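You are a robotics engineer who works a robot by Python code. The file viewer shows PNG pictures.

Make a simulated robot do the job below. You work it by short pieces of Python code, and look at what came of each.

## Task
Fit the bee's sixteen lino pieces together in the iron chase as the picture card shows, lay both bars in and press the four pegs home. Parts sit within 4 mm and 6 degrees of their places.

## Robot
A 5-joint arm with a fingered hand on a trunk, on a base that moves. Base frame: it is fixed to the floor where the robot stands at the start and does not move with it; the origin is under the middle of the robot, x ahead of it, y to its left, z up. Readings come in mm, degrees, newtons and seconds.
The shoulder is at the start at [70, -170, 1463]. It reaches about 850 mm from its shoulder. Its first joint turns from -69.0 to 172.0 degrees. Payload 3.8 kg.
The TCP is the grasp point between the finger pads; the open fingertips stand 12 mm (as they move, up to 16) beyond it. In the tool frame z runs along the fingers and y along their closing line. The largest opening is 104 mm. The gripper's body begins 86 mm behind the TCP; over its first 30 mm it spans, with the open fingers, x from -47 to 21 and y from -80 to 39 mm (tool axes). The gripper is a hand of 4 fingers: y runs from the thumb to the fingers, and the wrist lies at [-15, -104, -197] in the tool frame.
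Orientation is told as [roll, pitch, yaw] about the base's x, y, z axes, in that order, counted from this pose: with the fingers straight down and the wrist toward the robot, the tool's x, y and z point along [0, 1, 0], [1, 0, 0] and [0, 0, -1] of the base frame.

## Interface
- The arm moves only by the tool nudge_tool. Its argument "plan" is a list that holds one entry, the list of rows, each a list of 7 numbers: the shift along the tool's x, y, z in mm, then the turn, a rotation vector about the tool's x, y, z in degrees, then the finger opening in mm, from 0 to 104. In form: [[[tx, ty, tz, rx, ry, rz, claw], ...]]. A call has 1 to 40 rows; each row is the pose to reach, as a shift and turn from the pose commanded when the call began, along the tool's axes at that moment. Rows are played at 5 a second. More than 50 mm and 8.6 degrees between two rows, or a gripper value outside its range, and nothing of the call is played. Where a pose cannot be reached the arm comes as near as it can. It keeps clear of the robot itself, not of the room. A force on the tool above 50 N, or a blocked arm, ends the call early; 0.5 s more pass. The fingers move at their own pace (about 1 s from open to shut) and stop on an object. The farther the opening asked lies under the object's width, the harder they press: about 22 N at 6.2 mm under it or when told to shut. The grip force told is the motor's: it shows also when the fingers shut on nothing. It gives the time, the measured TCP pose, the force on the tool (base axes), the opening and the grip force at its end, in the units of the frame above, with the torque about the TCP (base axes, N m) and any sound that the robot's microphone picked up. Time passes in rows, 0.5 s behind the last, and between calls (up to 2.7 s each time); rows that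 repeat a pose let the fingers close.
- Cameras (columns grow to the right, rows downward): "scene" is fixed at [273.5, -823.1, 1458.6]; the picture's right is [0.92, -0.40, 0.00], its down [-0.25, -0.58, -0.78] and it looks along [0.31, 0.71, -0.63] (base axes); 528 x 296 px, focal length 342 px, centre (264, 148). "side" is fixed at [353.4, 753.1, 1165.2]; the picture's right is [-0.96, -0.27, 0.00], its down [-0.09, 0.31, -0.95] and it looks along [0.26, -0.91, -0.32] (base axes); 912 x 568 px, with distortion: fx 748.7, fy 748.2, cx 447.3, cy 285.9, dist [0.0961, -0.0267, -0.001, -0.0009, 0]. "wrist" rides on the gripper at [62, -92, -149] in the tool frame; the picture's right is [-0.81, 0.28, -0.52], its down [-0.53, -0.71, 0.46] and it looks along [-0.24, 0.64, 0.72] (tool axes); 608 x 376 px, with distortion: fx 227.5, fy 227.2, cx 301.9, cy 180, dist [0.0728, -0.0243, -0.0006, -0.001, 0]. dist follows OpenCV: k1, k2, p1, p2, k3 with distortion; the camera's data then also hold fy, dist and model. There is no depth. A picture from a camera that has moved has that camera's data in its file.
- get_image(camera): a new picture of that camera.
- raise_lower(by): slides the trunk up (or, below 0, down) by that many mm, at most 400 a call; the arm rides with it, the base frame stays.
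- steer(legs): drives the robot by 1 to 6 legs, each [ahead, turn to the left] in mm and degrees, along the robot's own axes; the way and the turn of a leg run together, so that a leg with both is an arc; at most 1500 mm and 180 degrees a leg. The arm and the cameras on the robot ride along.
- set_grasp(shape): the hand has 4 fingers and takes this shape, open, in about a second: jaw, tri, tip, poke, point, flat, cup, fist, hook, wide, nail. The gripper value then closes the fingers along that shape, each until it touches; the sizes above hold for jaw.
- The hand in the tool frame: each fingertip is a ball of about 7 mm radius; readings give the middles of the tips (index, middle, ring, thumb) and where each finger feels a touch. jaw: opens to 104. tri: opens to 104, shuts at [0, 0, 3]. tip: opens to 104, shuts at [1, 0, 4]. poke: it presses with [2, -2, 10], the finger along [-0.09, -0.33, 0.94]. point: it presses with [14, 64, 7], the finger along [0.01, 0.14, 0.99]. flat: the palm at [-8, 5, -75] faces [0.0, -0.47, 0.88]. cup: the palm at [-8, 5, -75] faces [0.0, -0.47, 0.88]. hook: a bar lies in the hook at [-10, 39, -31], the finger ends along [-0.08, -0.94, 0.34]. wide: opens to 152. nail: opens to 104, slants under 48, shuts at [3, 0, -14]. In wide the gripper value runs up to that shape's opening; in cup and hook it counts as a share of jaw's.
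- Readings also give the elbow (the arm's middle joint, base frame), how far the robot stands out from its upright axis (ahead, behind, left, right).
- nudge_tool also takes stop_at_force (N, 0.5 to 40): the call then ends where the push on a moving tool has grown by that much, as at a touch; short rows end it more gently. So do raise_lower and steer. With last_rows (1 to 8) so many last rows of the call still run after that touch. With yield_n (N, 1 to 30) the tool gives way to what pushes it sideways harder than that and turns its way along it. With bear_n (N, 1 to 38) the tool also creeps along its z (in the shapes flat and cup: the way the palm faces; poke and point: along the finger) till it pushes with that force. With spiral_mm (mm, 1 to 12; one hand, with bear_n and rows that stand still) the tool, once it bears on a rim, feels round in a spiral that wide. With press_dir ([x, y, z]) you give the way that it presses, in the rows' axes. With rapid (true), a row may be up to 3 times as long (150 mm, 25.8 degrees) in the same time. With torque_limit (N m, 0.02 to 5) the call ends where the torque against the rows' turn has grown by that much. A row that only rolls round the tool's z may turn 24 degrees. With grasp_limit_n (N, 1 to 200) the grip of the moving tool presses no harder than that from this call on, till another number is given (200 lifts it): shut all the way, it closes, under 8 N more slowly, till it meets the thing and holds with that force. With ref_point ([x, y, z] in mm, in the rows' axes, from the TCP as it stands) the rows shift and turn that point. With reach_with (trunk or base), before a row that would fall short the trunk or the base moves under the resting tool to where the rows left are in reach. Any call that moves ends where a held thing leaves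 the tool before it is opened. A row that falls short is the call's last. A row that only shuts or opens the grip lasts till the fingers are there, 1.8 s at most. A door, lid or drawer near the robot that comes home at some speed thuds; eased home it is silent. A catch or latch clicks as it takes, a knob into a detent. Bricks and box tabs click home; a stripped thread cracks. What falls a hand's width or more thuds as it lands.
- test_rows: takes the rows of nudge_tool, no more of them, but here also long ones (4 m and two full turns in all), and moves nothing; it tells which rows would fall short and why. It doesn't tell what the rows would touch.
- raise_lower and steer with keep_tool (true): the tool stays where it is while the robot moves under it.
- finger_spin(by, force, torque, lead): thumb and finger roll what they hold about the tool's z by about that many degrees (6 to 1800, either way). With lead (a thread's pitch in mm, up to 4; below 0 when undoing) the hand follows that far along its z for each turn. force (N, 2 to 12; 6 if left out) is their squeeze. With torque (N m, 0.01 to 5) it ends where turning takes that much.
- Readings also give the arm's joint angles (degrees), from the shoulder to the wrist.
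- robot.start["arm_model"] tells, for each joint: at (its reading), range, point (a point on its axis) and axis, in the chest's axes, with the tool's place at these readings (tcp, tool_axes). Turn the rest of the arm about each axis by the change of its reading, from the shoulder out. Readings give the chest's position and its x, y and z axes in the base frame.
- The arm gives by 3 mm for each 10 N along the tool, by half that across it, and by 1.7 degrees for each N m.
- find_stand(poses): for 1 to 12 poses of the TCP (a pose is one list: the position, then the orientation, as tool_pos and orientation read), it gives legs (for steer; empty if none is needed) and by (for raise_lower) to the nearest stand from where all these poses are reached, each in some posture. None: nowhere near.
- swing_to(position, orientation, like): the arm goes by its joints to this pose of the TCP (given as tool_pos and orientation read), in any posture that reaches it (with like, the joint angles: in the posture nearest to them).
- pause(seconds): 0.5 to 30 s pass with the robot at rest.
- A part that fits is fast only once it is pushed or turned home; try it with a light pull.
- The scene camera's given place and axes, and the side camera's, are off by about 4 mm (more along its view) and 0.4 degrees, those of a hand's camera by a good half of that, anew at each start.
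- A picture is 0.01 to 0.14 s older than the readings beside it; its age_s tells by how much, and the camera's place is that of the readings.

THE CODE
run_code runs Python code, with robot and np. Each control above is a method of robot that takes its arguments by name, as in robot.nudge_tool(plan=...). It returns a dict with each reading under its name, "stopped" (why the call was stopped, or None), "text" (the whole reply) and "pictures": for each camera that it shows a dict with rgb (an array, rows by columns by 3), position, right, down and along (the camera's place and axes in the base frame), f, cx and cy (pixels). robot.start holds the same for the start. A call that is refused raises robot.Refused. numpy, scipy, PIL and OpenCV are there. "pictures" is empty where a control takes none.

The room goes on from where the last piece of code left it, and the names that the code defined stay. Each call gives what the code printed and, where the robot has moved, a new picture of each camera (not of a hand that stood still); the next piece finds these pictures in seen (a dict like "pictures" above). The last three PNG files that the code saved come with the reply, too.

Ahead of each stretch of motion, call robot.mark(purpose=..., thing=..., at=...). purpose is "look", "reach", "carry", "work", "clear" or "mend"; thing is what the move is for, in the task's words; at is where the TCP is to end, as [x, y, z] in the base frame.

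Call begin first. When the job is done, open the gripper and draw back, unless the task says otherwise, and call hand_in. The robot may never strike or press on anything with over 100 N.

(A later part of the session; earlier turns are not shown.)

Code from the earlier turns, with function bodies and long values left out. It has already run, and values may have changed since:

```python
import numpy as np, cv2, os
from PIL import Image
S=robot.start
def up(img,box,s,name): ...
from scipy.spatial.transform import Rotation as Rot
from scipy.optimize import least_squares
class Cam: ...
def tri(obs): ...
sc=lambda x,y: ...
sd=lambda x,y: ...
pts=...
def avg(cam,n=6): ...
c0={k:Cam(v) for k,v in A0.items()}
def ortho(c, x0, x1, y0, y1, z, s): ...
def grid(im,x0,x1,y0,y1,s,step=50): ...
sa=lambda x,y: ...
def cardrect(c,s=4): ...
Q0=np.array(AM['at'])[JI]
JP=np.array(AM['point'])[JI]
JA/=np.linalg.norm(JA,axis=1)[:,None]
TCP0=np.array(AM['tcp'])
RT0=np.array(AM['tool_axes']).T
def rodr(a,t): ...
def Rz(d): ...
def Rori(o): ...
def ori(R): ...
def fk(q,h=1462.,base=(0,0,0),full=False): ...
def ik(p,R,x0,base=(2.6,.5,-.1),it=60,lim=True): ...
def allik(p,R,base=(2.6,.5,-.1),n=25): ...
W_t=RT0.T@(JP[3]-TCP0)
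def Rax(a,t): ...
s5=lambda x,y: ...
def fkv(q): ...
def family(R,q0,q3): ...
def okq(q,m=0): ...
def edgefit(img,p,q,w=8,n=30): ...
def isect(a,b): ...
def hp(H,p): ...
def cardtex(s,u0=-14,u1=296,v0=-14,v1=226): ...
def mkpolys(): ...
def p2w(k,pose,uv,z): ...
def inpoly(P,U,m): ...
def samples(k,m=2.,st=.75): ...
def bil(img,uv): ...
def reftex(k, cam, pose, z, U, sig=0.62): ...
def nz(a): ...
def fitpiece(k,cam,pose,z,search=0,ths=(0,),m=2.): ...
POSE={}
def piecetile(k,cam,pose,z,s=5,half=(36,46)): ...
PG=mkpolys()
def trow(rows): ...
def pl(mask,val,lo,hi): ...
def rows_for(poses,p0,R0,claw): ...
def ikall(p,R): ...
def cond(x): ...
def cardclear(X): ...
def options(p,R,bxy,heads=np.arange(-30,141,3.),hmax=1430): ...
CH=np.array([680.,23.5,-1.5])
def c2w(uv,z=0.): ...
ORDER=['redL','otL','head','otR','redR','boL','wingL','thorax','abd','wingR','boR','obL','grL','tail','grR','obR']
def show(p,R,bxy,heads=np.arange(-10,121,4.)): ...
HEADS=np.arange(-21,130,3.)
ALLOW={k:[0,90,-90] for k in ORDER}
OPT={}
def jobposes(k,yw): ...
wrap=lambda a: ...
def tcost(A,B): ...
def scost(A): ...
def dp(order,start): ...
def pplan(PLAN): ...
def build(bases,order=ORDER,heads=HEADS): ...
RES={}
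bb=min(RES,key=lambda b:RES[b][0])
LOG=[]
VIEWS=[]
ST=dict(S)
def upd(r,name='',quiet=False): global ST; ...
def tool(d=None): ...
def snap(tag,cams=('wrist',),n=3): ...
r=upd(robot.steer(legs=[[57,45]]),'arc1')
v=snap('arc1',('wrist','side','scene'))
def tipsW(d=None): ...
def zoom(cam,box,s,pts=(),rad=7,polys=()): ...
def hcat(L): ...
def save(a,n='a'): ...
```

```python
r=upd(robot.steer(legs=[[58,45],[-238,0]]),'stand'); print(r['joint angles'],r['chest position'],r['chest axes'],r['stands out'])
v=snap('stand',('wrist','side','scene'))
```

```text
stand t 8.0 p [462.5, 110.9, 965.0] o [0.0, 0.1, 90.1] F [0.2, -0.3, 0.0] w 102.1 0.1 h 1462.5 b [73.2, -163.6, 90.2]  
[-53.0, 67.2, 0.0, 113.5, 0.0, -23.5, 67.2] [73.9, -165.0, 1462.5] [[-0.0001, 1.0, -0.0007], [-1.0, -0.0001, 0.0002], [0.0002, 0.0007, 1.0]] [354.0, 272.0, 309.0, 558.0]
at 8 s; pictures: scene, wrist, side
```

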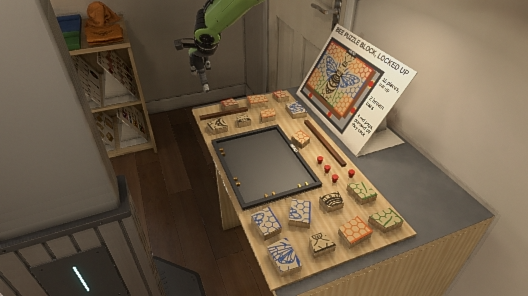

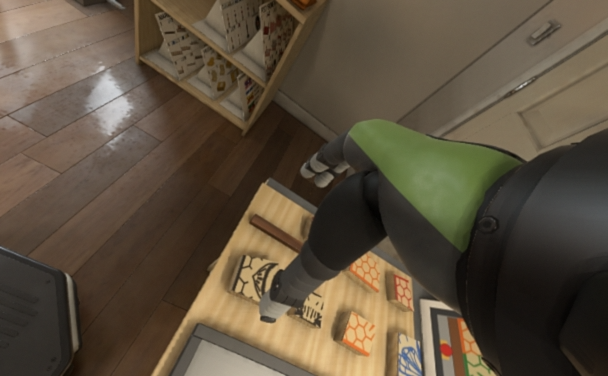

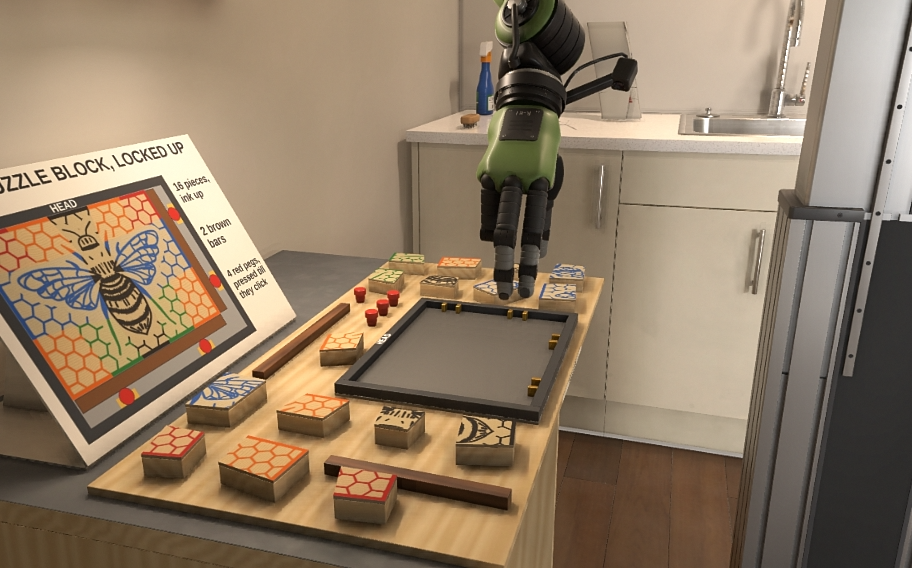

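```python
# nominal hand camera mount from the readings
_m=[(tool(V_['st']),V_['cam']) for V_ in VIEWS if V_['name']=='wrist']
MC=np.mean([R.T@(c.C-p) for (p,R),c in _m],0); MR=Rot.from_matrix([c.R@R for (p,R),c in _m]).mean().as_matrix(); print(MC,[R.T@(c.C-p) for (p,R),c in _m],[c.C for _,c in _m])
def handmask(V_):
    cam=V_['cam']; H,W=cam.img.shape[:2]; m=np.zeros((H,W),np.uint8); d=V_['st']
    T=np.array(d['fingertips'],float); p,R=tool(d)
    if V_['name']=='wrist':
        cv2.fillPoly(m,[np.array([(338,140),(356,116),(400,118),(440,130),(530,152),(608,125),(608,376),(478,376),(460,318),(415,285),(384,245),(335,282),(300,262),(312,215),(332,185),(350,170)],np.int32)],1)
        f=lambda X:tuple(int(a) for a in cam.proj(p+R@X))
        cv2.line(m,f(T[3]),(345,245),1,34); cv2.line(m,f(T[3]+[0,0,-20]),(345,245),1,52)
        for t in T[:2]: cv2.line(m,f(t),(362,150),1,22); cv2.line(m,f(t+[0,4,-22]),(362,150),1,30)
    else:
        f=lambda X:tuple(int(a) for a in cam.proj(p+R@X)); k=cam.fx/max((p-cam.C)@cam.R[2],100)
        for t in T[[0,1,3]]: cv2.line(m,f(t),f(np.array([t[0],t[1]*.7,-70])),1,int(26*k))
        cv2.line(m,f(np.array([-12,15,-75.])),f(W_t),1,int(90*k))
        cv2.line(m,f(W_t),tuple(int(a) for a in cam.proj(np.array(d['elbow'],float))),1,int(110*k))
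    return m>0
CAL=dict(scene=np.zeros(6),side=np.zeros(6),wrist=np.zeros(6))
def calcam(V_,cal=None,extra=None):
    cal=cal or CAL; c=V_['cam'].copy(); d=cal[V_['name']]
    c.C=c.C+c.R.T@d[:3]; c.R=Rot.from_rotvec(d[3:],degrees=True).as_matrix()@c.R
    if extra is not None:
        c.C=c.C+extra[:3]; c.R=c.R@Rot.from_rotvec(extra[3:],degrees=True).as_matrix().T
    return c
def fitv(k,cam,mask,pose,z,search=2,ths=(0,),m=1.8,minfrac=.45):
    U=samples(k,m); X=p2w(k,pose,U,z); Y=(X-cam.C)@cam.R.T
    if (Y[:,2]<20).any() or (np.hypot(Y[:,0],Y[:,1])>1.7*Y[:,2]).any(): return None
    uv=cam.proj(X); H,W=mask.shape; ok=(uv[:,0]>4)&(uv[:,0]<W-5)&(uv[:,1]>4)&(uv[:,1]<H-5)
    ok[ok]=~mask[uv[ok,1].round().astype(int),uv[ok,0].round().astype(int)]
    if ok.mean()<minfrac: return None
    U=U[ok]; img=cam.img.astype(np.float32); best=(-2,None)
    for dth in ths:
        p1=np.array(pose,float)+[0,0,dth]; ref=nz(reftex(k,cam,p1,z,U)[::3])
        for dx in np.arange(-search,search+.1,2):
            for dy in np.arange(-search,search+.1,2):
                p=p1+[dx,dy,0]; s=(nz(bil(img,cam.proj(p2w(k,p,U[::3],z))))*ref).sum()
                if s>best[0]: best=(s,p)
    ref=nz(reftex(k,cam,best[1],z,U))
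    f=lambda d:(nz(bil(img,cam.proj(p2w(k,best[1]+d-100,U,z))))-ref).ravel()
    r=least_squares(f,np.full(3,100.),diff_step=1e-3); ps=best[1]+r.x-100
    c=U.mean(0); Uo=np.array([c,c+[10,0],c-[10,0],c+[0,10],c-[0,10]])
    return dict(k=k,pose=ps,ncc=float(1-r.cost),frac=ok.mean(),U=Uo,uv=cam.proj(p2w(k,ps,Uo,z)))
PP={k:np.array(p) for k,(c,p) in POSE.items()}; ZT=791.; ZW=783.; ZF=771.
def observe(V_,keys,search=6,ths=(-2,0,2),poses=None,z=None):
    cam=calcam(V_); mask=handmask(V_); out=[]
    for k in keys:
        o=fitv(k,cam,mask,(poses or PP)[k],z or ZT,search,ths)
        if o and o['ncc']>.78: out.append(o)
    return out
def edgeobs(V_,w=3.5,segs=None,extra_mask=None):
    cam=calcam(V_); mask=handmask(V_); img=cam.img.astype(np.float32); H,W=mask.shape; out=[]
    if extra_mask is not None: mask=mask|extra_mask
    cc=Rz(CH[2]).T@(cam.C-[CH[0],CH[1],0]); cu,cv_=-cc[1],-cc[0]
    L=[((-12,-12),(294,-12),'W',cv_>0),((-12,224),(294,224),'W',cv_<200),((-12,-12),(-12,224),'W',cu>0),((294,-12),(294,224),'W',cu<270),
       ((0,0),(282,0),'W',cv_<-20),((0,212),(282,212),'W',cv_>230),((0,0),(0,212),'W',cu<-20),((282,0),(282,212),'W',cu>300),
       ((0,0),(282,0),'F',cv_>60),((0,212),(282,212),'F',cv_<150),((0,0),(0,212),'F',cu>60),((282,0),(282,212),'F',cu<220)]
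    for a,b,zz,ok in L:
        if not ok: continue
        a=np.array(a,float);b=np.array(b,float); z=ZW if zz=='W' else ZF; e=(b-a)/np.linalg.norm(b-a)
        for s in np.linspace(.1,.9,14):
            u=a+(b-a)*s
            if zz=='F' and (u[0]==282 and(20<u[1]<62 or 118<u[1]<162) or u[1]==212 and(35<u[0]<78 or 172<u[0]<215)): continue
            X=c2w(u,z); Y=(X-cam.C)@cam.R.T
            if Y[2]<20 or np.hypot(Y[0],Y[1])>1.7*Y[2]: continue
            c=cam.proj(X); t=cam.proj(c2w(u+e,z))-c; t/=np.linalg.norm(t); n=np.array([-t[1],t[0]])
            ts=np.arange(-w,w+.01,.25); P=c+ts[None,:,None]*n+np.arange(-2,3)[:,None,None]*t
            if P.min()<2 or P[...,0].max()>W-3 or P[...,1].max()>H-3 or mask[P[...,1].round().astype(int),P[...,0].round().astype(int)].any(): continue
            g=np.abs(np.gradient(bil(img,P).mean(0).mean(-1))); i=g.argmax()
            if g[i]<2 or i<3 or i>len(g)-4: continue
            gg=np.maximum(g-.5*g[i],0)*(np.abs(ts-ts[i])<1.6); out.append((u,zz,c+n*(gg@ts)/gg.sum(),n))
    return out
OBS={}
def unpack(x,keys,wv):
    cal=dict(scene=x[0:6],side=x[6:12],wrist=x[12:18]); zt,zw,zf=x[18:21]; ch=x[21:24]
    pp={k:x[24+3*i:27+3*i] for i,k in enumerate(keys)}; o=24+3*len(keys)
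    return cal,zt,zw,zf,ch,pp,{j:x[o+6*i:o+6*i+6] for i,j in enumerate(wv)}
def bundle(sv=(.25,.03),verbose=True):
    global CAL,ZT,ZW,ZF,CH,PP0
    keys=ORDER; wv=[j for j in OBS if VIEWS[j]['name']=='wrist']
    x0=np.r_[CAL['scene'],CAL['side'],CAL['wrist'],ZT,ZW,ZF,CH,np.concatenate([PP0[k] for k in keys]),np.zeros(6*len(wv))]
    pre={j:(np.array([e[0] for e in E]),np.array([e[1]=='W' for e in E]),np.array([e[2] for e in E]),np.array([e[3] for e in E])) for j,(O,E) in OBS.items() if E}
    def res(x,det=False):
        global CH
        cal,zt,zw,zf,ch,pp,ex=unpack(x,keys,wv); CH=ch; out=[];D={}
        for j,(O,E) in OBS.items():
            cam=calcam(VIEWS[j],cal,ex.get(j)); a=[];b=[]
            for o in O:
                d=cam.proj(p2w(o['k'],pp[o['k']],o['U'],zt))-o['uv']; a.append(np.r_[d[0]/.2,((d[1:]-d[0])/.25).ravel()])
            if E:
                u,w,c,n=pre[j]; X=c2w(u,0); X[:,2]=np.where(w,zw,zf); b=[((cam.proj(X)-c)*n).sum(1)/.6]
            out+=a+b; D[j]=(np.round(np.sqrt(np.mean([q[:2]**2 for q in a]))*.2,2) if a else None,len(a),np.round(np.median(np.abs(b[0]))*.6,2) if b else None,len(E))
        for n,s in(('scene',(4,4,8,.4,.4,.4)),('side',(4,4,8,.4,.4,.4)),('wrist',(2,2,3,.25,.25,.25))): out.append(cal[n]/s)
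        for j in wv: out.append(ex[j]/np.repeat(sv,3))
        return (D,ex) if det else np.concatenate(out)
    r=least_squares(res,x0,loss='soft_l1',f_scale=1.5,max_nfev=25,x_scale='jac')
    CAL,ZT,ZW,ZF,ch,PP0,ex=unpack(r.x,keys,wv); D,ex=res(r.x,True); CH=ch.copy()
    sd=np.sqrt(np.diag(np.linalg.pinv(r.jac.T@r.jac)))
    if verbose:
        print(CAL,'Z',np.round([ZT,ZW,ZF],2),'CH',CH,'sd',sd[12:24])
        for j in D: print(j,VIEWS[j]['tag'],VIEWS[j]['name'],[None if a is None else float(a) for a in D[j]],ex.get(j,''))
PP0={k:v.copy() for k,v in PP.items()}
USE=[j for j,V_ in enumerate(VIEWS) if V_['name']=='wrist' or V_['tag']=='start']
for j in USE: OBS[j]=(observe(VIEWS[j],ORDER),[]); print(j,[(o['k'],round(o['ncc'],2)) for o in OBS[j][0]])
bundle()
PP={k:v.copy() for k,v in PP0.items()}
def chasepolys(): return [c2w(np.array([(-12,-12),(294,-12),(294,224),(-12,224)]),ZW),c2w(np.array([(0,0),(282,0),(282,212),(0,212)]),ZW),c2w(np.array([(0,0),(282,0),(282,212),(0,212)]),ZF)]
save(zoom(calcam(VIEWS[USE[3]]),(100,70,440,376),4,polys=chasepolys()+[p2w(k,PP[k],PG[k],ZT) for k in('redL','tail','thorax','otR','obR','redR')]))
```

```text
[  60.78  -92.87 -149.61] [array([  60.76,  -93.06, -149.23]), array([  60.71,  -93.29, -150.96]), array([  60.86,  -92.25, -148.64])] [array([ 185.3, -327.6, 1115.3]), array([ 414.3,  -79.8, 1115. ]), array([ 401.8,   18.8, 1113.8])]
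0 [('otL', 0.83), ('head', 0.96), ('otR', 0.81), ('boL', 0.9), ('wingL', 0.93), ('thorax', 0.93), ('abd', 0.9), ('wingR', 0.79), ('boR', 0.91), ('obL', 0.95), ('grL', 0.95), ('tail', 0.93), ('grR', 0.94)]
1 [('redL', 0.92), ('otL', 0.97), ('head', 0.91), ('otR', 0.97), ('redR', 0.92), ('boL', 0.87), ('wingL', 0.86), ('thorax', 0.99), ('abd', 0.87), ('wingR', 0.96), ('boR', 0.88), ('obL', 0.84), ('grL', 0.89), ('tail', 0.99), ('grR', 0.88), ('obR', 0.98)]
2 [('otL', 0.87), ('boL', 0.91), ('wingL', 0.95), ('abd', 0.94), ('boR', 0.96), ('obL', 0.91), ('grL', 0.93), ('grR', 0.94)]
3 [('redL', 0.91), ('otR', 0.95), ('redR', 0.8), ('thorax', 0.98), ('tail', 0.99), ('obR', 0.93)]
6 [('otR', 0.98), ('redR', 0.86), ('wingR', 0.97), ('tail', 0.98), ('obR', 0.96)]
code21:98: RuntimeWarning: invalid value encountered in sqrt
  sd=np.sqrt(np.diag(np.linalg.pinv(r.jac.T@r.jac)))
{'scene': array([-0.33, -0.3 , -3.89,  0.07,  0.06,  0.23]), 'side': array([-0.82,  0.98,  2.11, -0.12,  0.18, -0.01]), 'wrist': array([-0.12, -0.08, -0.3 , -0.04, -0.13, -0.22])} Z [791.74 703.09 792.35] CH [655.88 -83.01  48.53] sd [1.31 1.13 1.55 0.1  0.12 0.12 2.23 0.   0.   0.    nan  nan]
0 start scene [0.04, 13.0, None, 0.0] 
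1 start side [0.04, 16.0, None, 0.0] 
2 start wrist [0.05, 8.0, None, 0.0] [ 0.02 -0.02  0.    0.   -0.   -0.01]
3 arc1 wrist [0.04, 6.0, None, 0.0] [-0.05  0.02 -0.05 -0.    0.01  0.01]
6 stand wrist [0.05, 5.0, None, 0.0] [ 0.03  0.    0.05  0.   -0.01 -0.  ]
at 8 s; pictures: a.png
```

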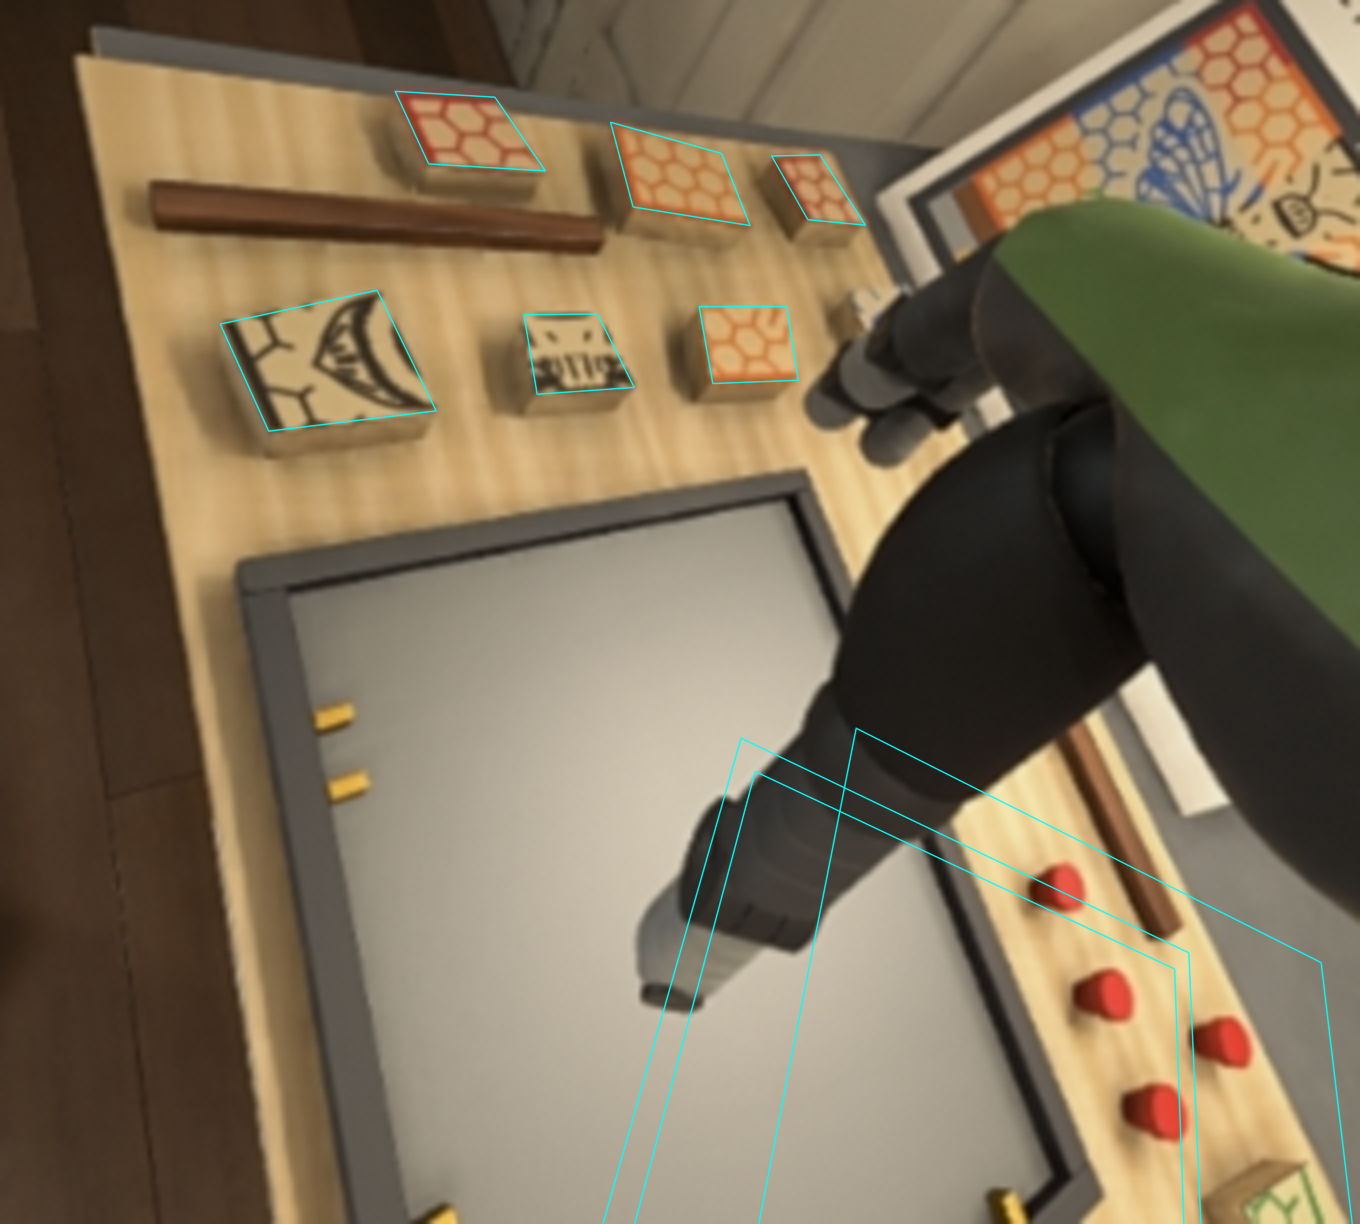

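```python
cs,cd=calcam(VIEWS[0]),calcam(VIEWS[1])
Xc={k:tri([(cs,a),(cd,b)])[0] for k,(a,b) in pts.items()}; print(Xc)
ZW=783.5; ZF=770.5; CH=np.array([680.,23.5,-1.5])
def f(x):
    global CH; CH=x; return (c2w(np.array([(-12,-12),(-12,224),(294,224),(294,-12)]))[:,:2]-np.array([Xc[k][:2] for k in list(Xc)[:4]])).ravel()
CH=least_squares(f,CH).x.copy(); print(CH)
def rebundle(w=3.,ed=True):
    for j in OBS: OBS[j]=(OBS[j][0],edgeobs(VIEWS[j],w))
    bundle()
rebundle(3.5); rebundle(2.5)
save(hcat([zoom(calcam(VIEWS[3]),(145,175,385,376),3,polys=chasepolys()),zoom(calcam(VIEWS[2]),(0,0,280,160),3,polys=chasepolys())]))
save(zoom(calcam(VIEWS[1]),(325,285,595,435),6,polys=chasepolys()),'b')
```

```text
{'chase far-left': array([693.14,  36.8 , 782.91]), 'chase near-left': array([458.76,  40.75, 782.58]), 'chase near-right': array([ 452.49, -263.25,  783.96]), 'chase far-right': array([ 686.65, -267.86,  783.14]), 'board near-left': array([447.7 , 270.16, 770.33]), 'board far-left': array([834.27, 263.09, 768.87]), 'board near-right': array([ 432.64, -488.39,  768.47]), 'board far-right': array([ 828.99, -492.86,  763.25])}
[681.55  25.47  -1.14]
{'scene': array([-1.97, -1.57, -1.67,  0.11,  0.07,  0.31]), 'side': array([ 1.01,  0.44,  3.37, -0.11,  0.22,  0.03]), 'wrist': array([-0.59,  0.07, -0.46, -0.14, -0.05, -0.18])} Z [792.58 784.48 774.4 ] CH [680.13  27.51  -1.07] sd [1.22 1.1  1.53 0.09 0.11 0.1  2.05 2.05 2.04 0.55 1.26 0.15]
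0 start scene [0.07, 13.0, 0.14, 69.0] 
1 start side [0.05, 16.0, 0.14, 72.0] 
2 start wrist [0.05, 8.0, 0.09, 47.0] [ 0.03  0.05  0.02  0.01 -0.   -0.01]
3 arc1 wrist [0.04, 6.0, 0.12, 50.0] [-0.01 -0.09 -0.17 -0.01  0.01  0.01]
6 stand wrist [0.08, 5.0, 0.28, 9.0] [-0.01  0.03  0.14  0.01 -0.01  0.  ]
{'scene': array([-2.54, -2.3 , -1.06,  0.13,  0.06,  0.25]), 'side': array([ 1.82, -0.33,  4.19, -0.1 ,  0.22, -0.01]), 'wrist': array([-1.59, -0.04, -0.86, -0.11, -0.17, -0.19])} Z [793.28 785.38 775.14] CH [679.41  27.01  -1.13] sd [1.22 1.13 1.58 0.09 0.09 0.1  2.11 2.1  2.09 0.53 1.27 0.15]
0 start scene [0.05, 13.0, 0.12, 78.0] 
1 start side [0.04, 16.0, 0.11, 65.0] 
2 start wrist [0.06, 8.0, 0.17, 52.0] [ 0.08  0.08 -0.01  0.01 -0.01 -0.01]
3 arc1 wrist [0.03, 6.0, 0.11, 51.0] [-0.07 -0.16 -0.12 -0.01  0.01  0.01]
6 stand wrist [0.06, 5.0, 0.21, 9.0] [ 0.01  0.07  0.12  0.01 -0.01  0.  ]
at 8 s; pictures: a.png, b.png
```

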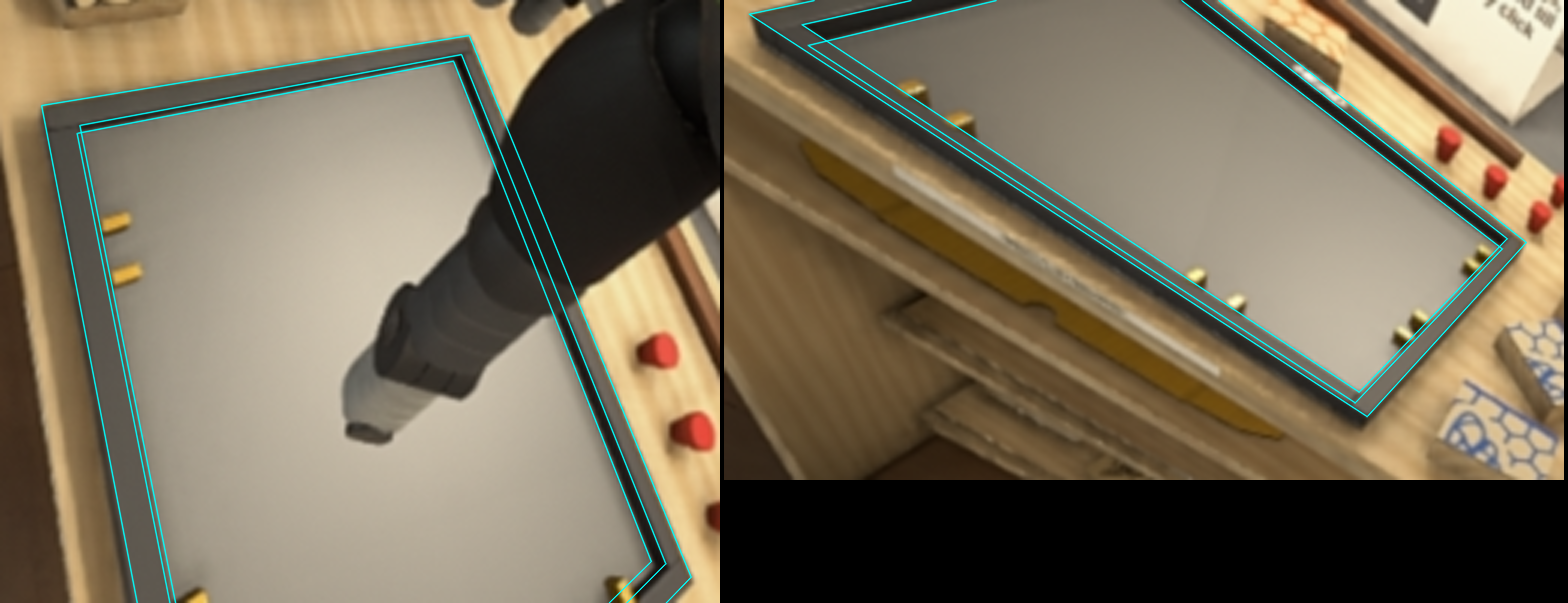

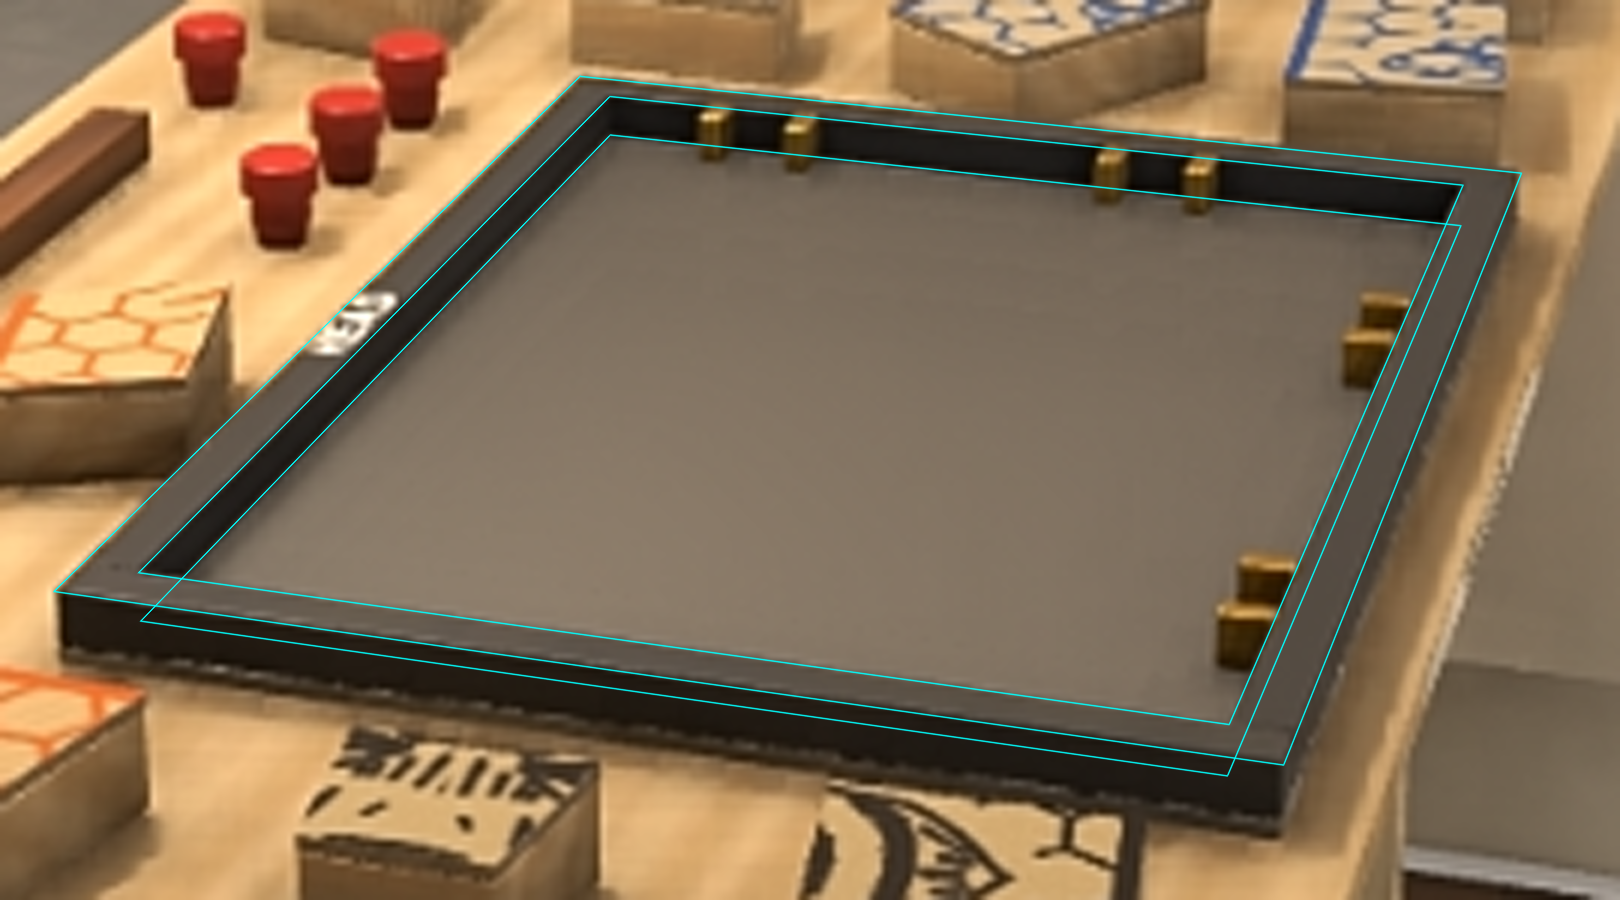

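```python
PP={k:v.copy() for k,v in PP0.items()}
for k in ORDER: print(k,PP[k],end='; ')
def boxpolys(c,th,L,Wd,z0,z1):
    R=Rz(th); P=np.array([(-L/2,-Wd/2,0),(L/2,-Wd/2,0),(L/2,Wd/2,0),(-L/2,Wd/2,0)])@R.T+[c[0],c[1],0]
    return [P+[0,0,z1],P+[0,0,z0]]
cs,cd,cw0,cw1=[calcam(VIEWS[j]) for j in(0,1,2,3)]
w4=lambda x,y:((x+.5)/4-.5+100,(y+.5)/4-.5+70)
print()
for n,o in dict(sb1=[(cd,sd(763,700)),(cw1,w4(603,221))],sb2=[(cd,sd(781,677)),(cw1,w4(603,243))],sb3=[(cd,sd(1315,803)),(cw1,w4(150,182))],sb4=[(cd,sd(1325,777)),(cw1,w4(153,215))]).items(): print(n,tri(o))
L=[]
for c in(cs,cd,cw1): L.append(grid(ortho(c,440,650,140,215,785,4),440,650,140,215,4,20))
save(hcat(L+[grid(ortho(c,700,810,-290,-150,793,4),700,810,-290,-150,4,20) for c in(cw1,)]),'a')
save(np.vstack([grid(ortho(c,760,820,-260,40,785,5),760,820,-260,40,5,20) for c in(cs,cd,cw0,cw1)]),'b')
def toolcam(c):
    R=c.R.T@MR; return c.C-R@MC,R
L=[]
for j,jw in((1,2),(4,3),(7,6)):
    p,R=toolcam(VIEWS[jw]['cam']); T=np.array([[8.4,58,3.2],[-8.5,58,4.5],[0,-59,2.5]]) if j>1 else np.array([[5.6,59,3],[-10.7,59,4],[-28,59.5,0],[0,-59,2.5]])
    X=p+T@R.T; c=calcam(VIEWS[j]); uv=c.proj(X); L.append(zoom(c,(*(uv.min(0)-[14,25]),*(uv.max(0)+15)),7 if j!=1 else 5,X))
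save(hcat(L[1:]),'c')
```

```text
redL [577.64 227.26  95.02]; otL [726.15 -61.47  12.24]; head [ 579.46 -436.69  -90.71]; otR [682.69 105.71 -93.53]; redR [778.7  208.68 186.34]; boL [ 580.54 -335.47 -120.02]; wingL [ 485.58 -434.26   97.52]; thorax [589.89 107.19  88.4 ]; abd [ 675.22 -332.68  -92.16]; wingR [788.82  99.08 -97.18]; boR [ 488.9  -330.41   92.92]; obL [ 673.18 -437.87  186.98]; grL [ 768.97 -336.58   89.46]; tail [495.3  109.68   7.76]; grR [ 767.26 -439.75  187.  ]; obR [685.49 209.48  -7.68]; 
sb1 (array([635.32, 187.87, 781.46]), [array([-1.1, -0.9]), array([-0.6,  0.2])])
sb2 (array([633.12, 175.53, 781.28]), [array([0.6, 0.5]), array([ 0.3, -0.1])])
sb3 (array([457.26, 197.12, 782.44]), [array([-0.5, -0.2]), array([-0.4,  0. ])])
sb4 (array([456.5 , 182.79, 781.76]), [array([0.2, 0.1]), array([ 0.2, -0. ])])
at 8 s; pictures: a.png, b.png, c.png
```

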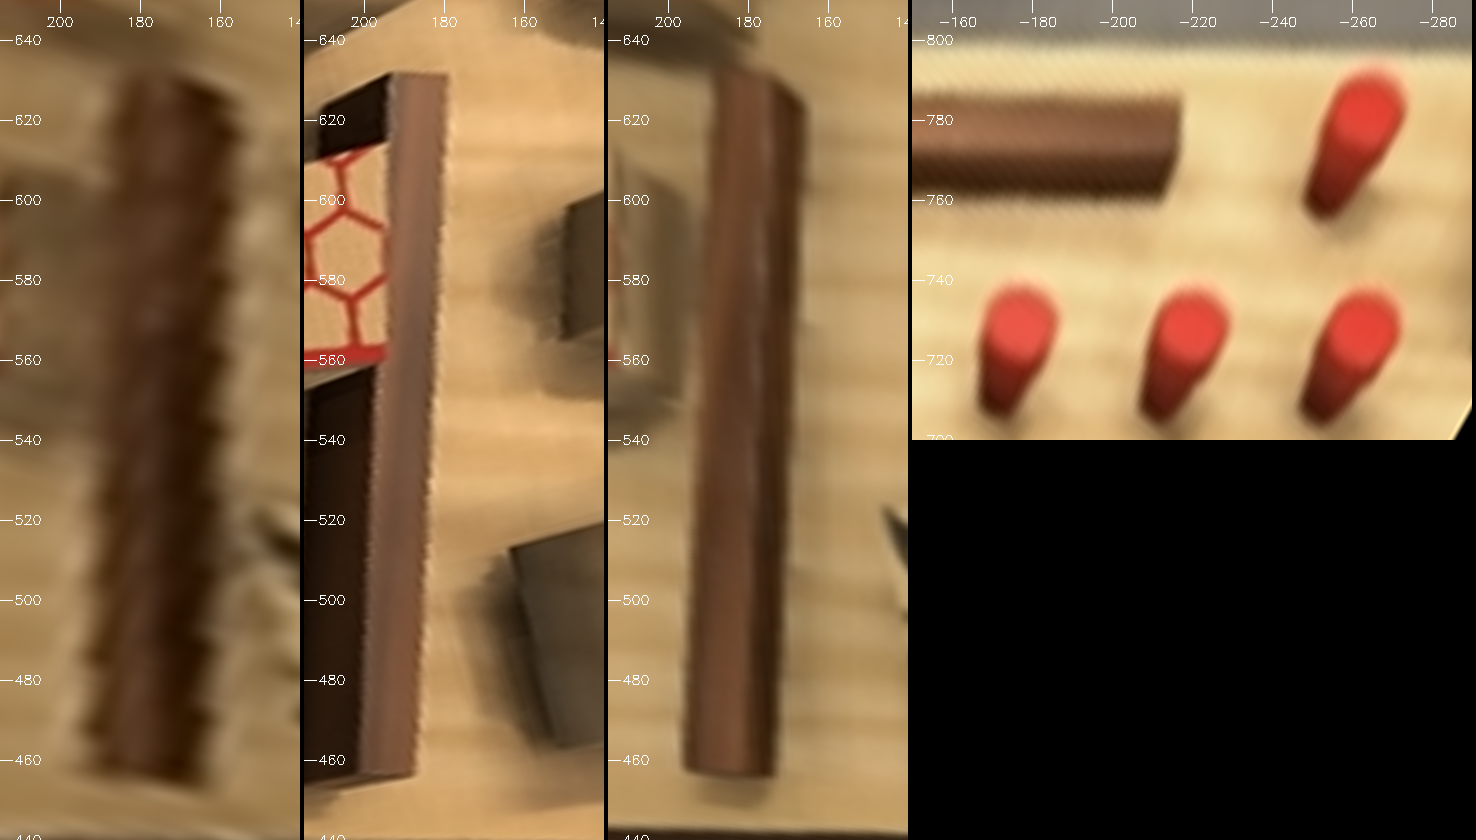

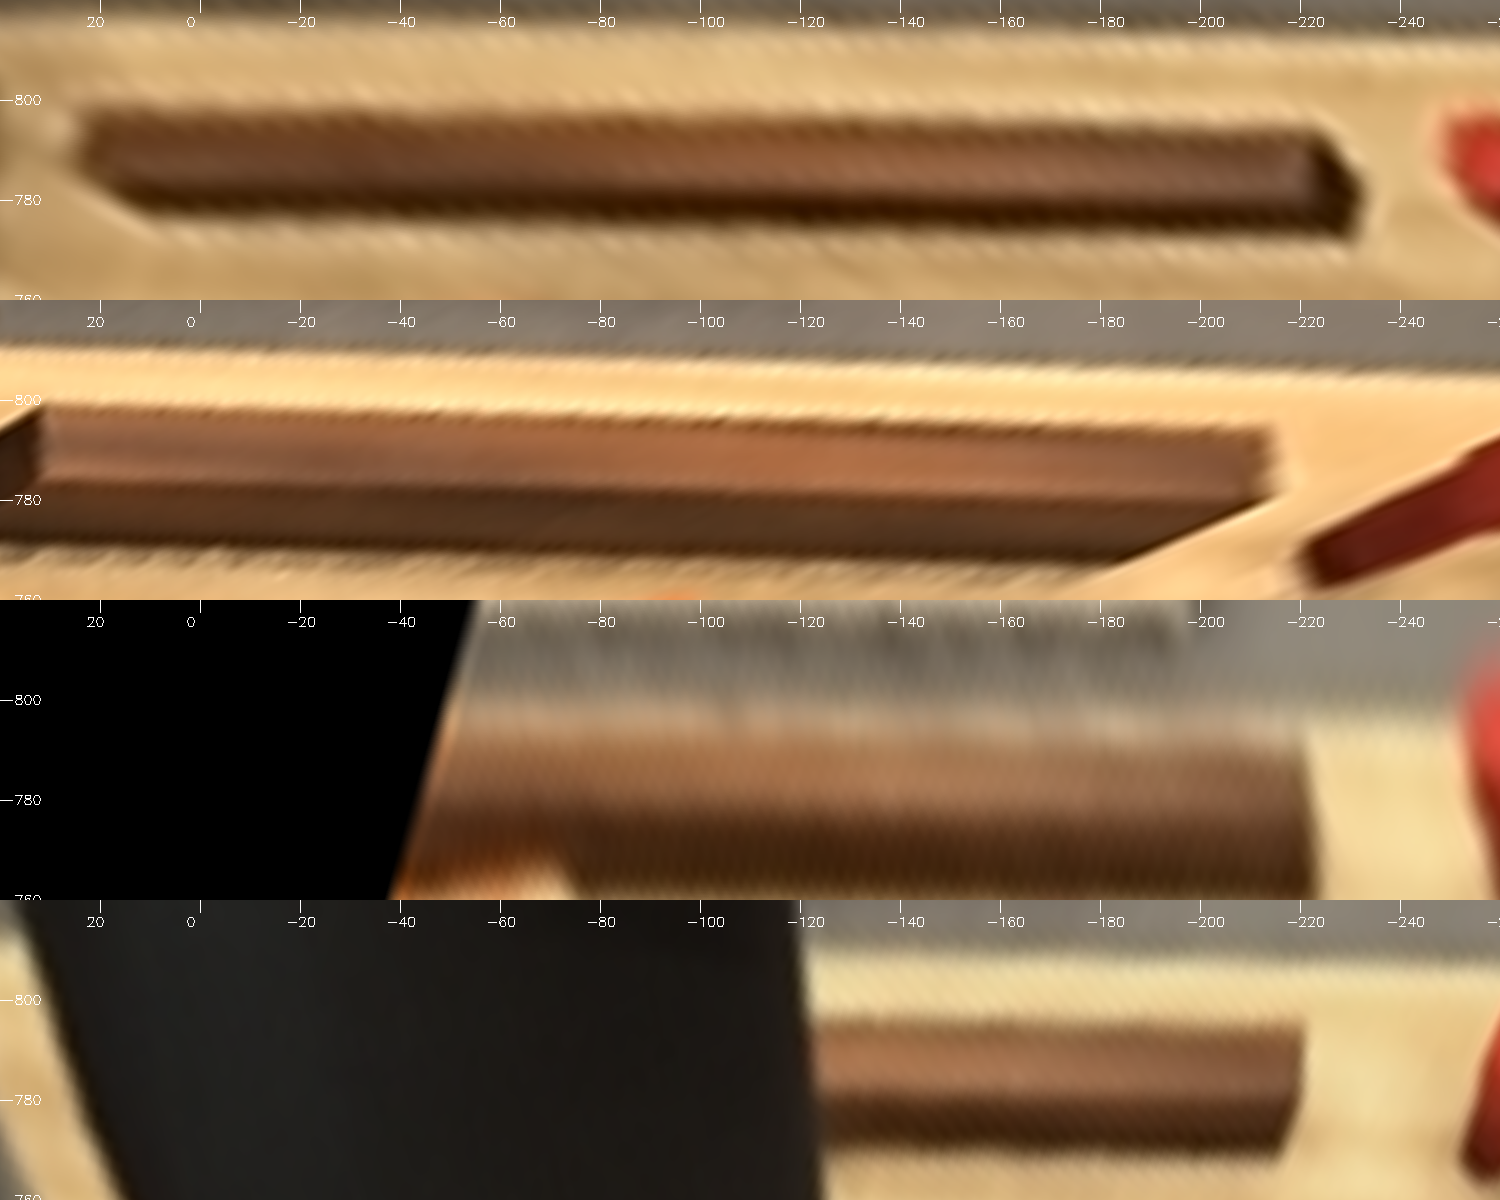

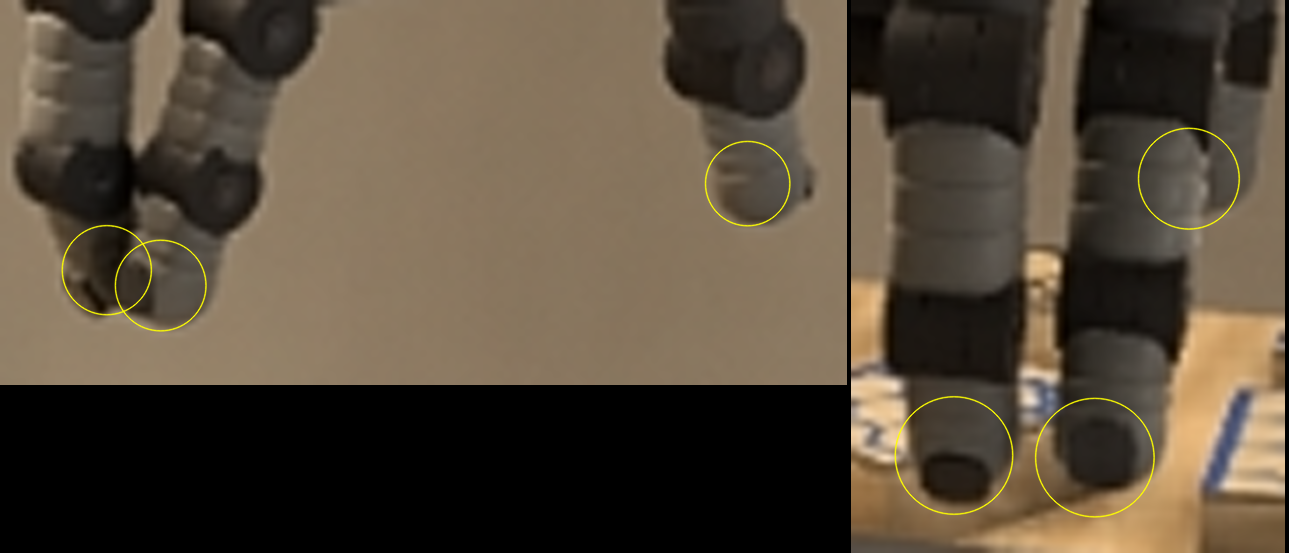

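```python
SH=np.array([70.,-169.2,0])
def fk(q,h=1462.,base=(0,0,0),full=False):
    R=Rz(base[2]); t=np.array([base[0],base[1],h],float); ps=[];ax=[]
    for i in range(5):
        ps.append(R@JP[i]+t); ax.append(R@JA[i])
        Ri=rodr(JA[i],np.radians(q[i]-Q0[i])); t=t+R@(JP[i]-Ri@JP[i]); R=R@Ri
    p=R@TCP0+t; Rt=R@RT0
    return (p,Rt,np.array(ps),np.array(ax)) if full else (p,Rt)
DZ=-1.2  # world height in the pictures against the fingertips
def sdpoly(P,x):
    d=1e9; s=0
    for i in range(len(P)):
        a=P[i];e=P[(i+1)%len(P)]-a; t=np.clip((x-a)@e/(e@e),0,1); d=min(d,np.linalg.norm(x-a-t*e)); s+=np.sign(e[0]*(x-a)[1]-e[1]*(x-a)[0])
    return -d if abs(s)==len(P) else d
def dprism(P,z,X):
    a=sdpoly(P[:,:2],X[:2]); b=X[2]-z
    return np.hypot(max(a,0),max(b,0)) if max(a,b)>0 else max(a,b)
rect=lambda u0,u1,v0,v1:np.array([(u0,v0),(u1,v0),(u1,v1),(u0,v1)],float)
OTHER={'sbar':(boxpolys((545.3,185.3),-2.7,178,15,0,0)[0],782.),'lbar':(boxpolys((790.5,-100),88.8,248,15,0,0)[0],782.)}
for i,c in enumerate([(729,-177),(728,-220),(727,-263),(783,-264)]): OTHER['peg%d'%i]=(np.array([(c[0]+9.5*np.cos(a),c[1]+9.5*np.sin(a),0) for a in np.arange(8)*np.pi/4]),794.)
PLACED=set()
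def obstacles(skip=()):
    O={k:(p2w(k,PP[k],PG[k],0),ZT+DZ+(4 if k in PLACED else 0)) for k in ORDER}; O.update(OTHER)
    for n,r_ in dict(wT=rect(-12,294,-12,0),wB=rect(-12,294,212,224),wL=rect(-12,0,-12,224),wR=rect(282,294,-12,224),g1=rect(42,70,201,212),g2=rect(180,208,201,212),g3=rect(271,282,26,54),g4=rect(271,282,126,154)).items(): O[n]=(c2w(r_),ZW+DZ)
    return {k:v for k,v in O.items() if k not in skip}
def clear(X,O): 
    return min((round(dprism(P,z,x)-7.5,1),k) for k,(P,z) in O.items() for x in X)
def pcentroid(P):
    x,y=P.T; c=x*np.roll(y,-1)-np.roll(x,-1)*y; return np.array([((x+np.roll(x,-1))*c).sum(),((y+np.roll(y,-1))*c).sum()])/(3*c.sum())
def gripdef(k,yw,shift=0.):
    """centre (card mm), hand yaw against the piece, width"""
    P=PG[k]; g=pcentroid(P); fs={0:0,90:3,-90:1}[yw]; ts=(fs+2)%4
    nrm=lambda i:(lambda e:np.array([e[1],-e[0]])/np.linalg.norm(e))(P[(i+1)%4]-P[i])
    nf,nt=nrm(fs),nrm(ts); d=nf                       # fingers lie flat on their side
    g=g+shift*np.array([-d[1],d[0]])
    a=(P[fs]-g)@nf/(d@nf); b=(P[ts]-g)@nt/(-d@nt)
    return g+d*(a-b)/2,np.degrees(np.arctan2(-d[0],-d[1])),a+b,np.degrees(np.arccos(-nf@nt))
def tipsT(w): return np.array([[8.4,w/2+6.8,3.3],[-8.5,w/2+6.8,4.5],[0,-w/2-7.6,2.6]])
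for i,k in enumerate(ORDER):
    O=obstacles(ORDER[:i+1]); s=k.ljust(7)
    for yw in(0,90,-90):
        c,a,w,tp=gripdef(k,yw); p=p2w(k,PP[k],c,ZT+DZ-6+2.6); R=Rori([0,0,PP[k][2]+a])
        s+=' | %3d w%4.1f taper%4.1f %s'%(yw,w,tp,str(clear(p+tipsT(w+14)@R.T,O)).replace('np.float64','').ljust(18))
    print(s)
```

```text
redL    |   0 w41.7 taper 4.0 ((-3.3), 'sbar')   |  90 w49.7 taper 9.7 ((14.9), 'sbar')   | -90 w49.7 taper 9.7 ((16.4), 'sbar')  
otL     |   0 w44.2 taper 1.4 ((-5.4), 'wT')     |  90 w51.6 taper 4.0 ((5.6), 'wT')      | -90 w51.6 taper 4.0 ((10.4), 'wT')    
head    |   0 w45.0 taper 0.0 ((11.9), 'boL')    |  90 w47.4 taper27.5 ((16.3), 'obL')    | -90 w47.4 taper27.5 ((15.3), 'obL')   
otR     |   0 w44.2 taper 1.4 ((23.1), 'wL')     |  90 w51.6 taper 4.0 ((29.0), 'thorax') | -90 w51.6 taper 4.0 ((26.0), 'thorax')
redR    |   0 w41.7 taper 4.0 ((17.3), 'obR')    |  90 w49.7 taper 9.7 ((24.8), 'wingR')  | -90 w49.7 taper 9.7 ((24.4), 'wingR') 
boL     |   0 w71.1 taper 0.7 ((20.1), 'wR')     |  90 w51.6 taper 3.2 ((24.1), 'boR')    | -90 w51.6 taper 3.2 ((21.1), 'boR')   
wingL   |   0 w76.6 taper10.9 ((7.4), 'boR')     |  90 w51.4 taper 4.6 ((54.3), 'boR')    | -90 w51.4 taper 4.6 ((55.7), 'boR')   
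thorax  |   0 w39.0 taper 0.0 ((25.4), 'wL')     |  90 w39.9 taper15.5 ((23.7), 'tail')   | -90 w39.9 taper15.5 ((23.2), 'tail')  
abd     |   0 w41.3 taper 0.0 ((24.4), 'wR')     |  90 w51.0 taper15.7 ((22.6), 'grL')    | -90 w51.0 taper15.7 ((21.7), 'grL')   
wingR   |   0 w76.6 taper10.9 ((15.6), 'lbar')   |  90 w51.4 taper 4.6 ((65.0), 'lbar')   | -90 w51.4 taper 4.6 ((69.9), 'obR')   
boR     |   0 w71.1 taper 0.7 ((10.0), 'wR')     |  90 w51.6 taper 3.2 ((54.5), 'wR')     | -90 w51.6 taper 3.2 ((48.5), 'wR')    
obL     |   0 w66.9 taper 4.6 ((5.5), 'grR')     |  90 w52.2 taper 4.8 ((51.3), 'grR')    | -90 w52.2 taper 4.8 ((51.2), 'grR')   
grL     |   0 w59.4 taper12.2 ((15.9), 'peg3')   |  90 w47.0 taper 1.4 ((51.2), 'peg2')   | -90 w47.0 taper 1.4 ((48.2), 'peg3')  
tail    |   0 w54.7 taper 0.0 ((47.2), 'sbar')   |  90 w50.5 taper12.5 ((21.0), 'wL')     | -90 w50.5 taper12.5 ((20.6), 'wL')    
grR     |   0 w59.4 taper12.2 ((145.7), 'peg3')  |  90 w47.0 taper 1.4 ((121.7), 'peg3')  | -90 w47.0 taper 1.4 ((121.5), 'peg3') 
obR     |   0 w66.9 taper 4.6 ((16.4), 'sbar')   |  90 w52.2 taper 4.8 ((34.6), 'sbar')   | -90 w52.2 taper 4.8 ((29.4), 'sbar')
at 8 s; pictures: none, as the robot has not moved
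```

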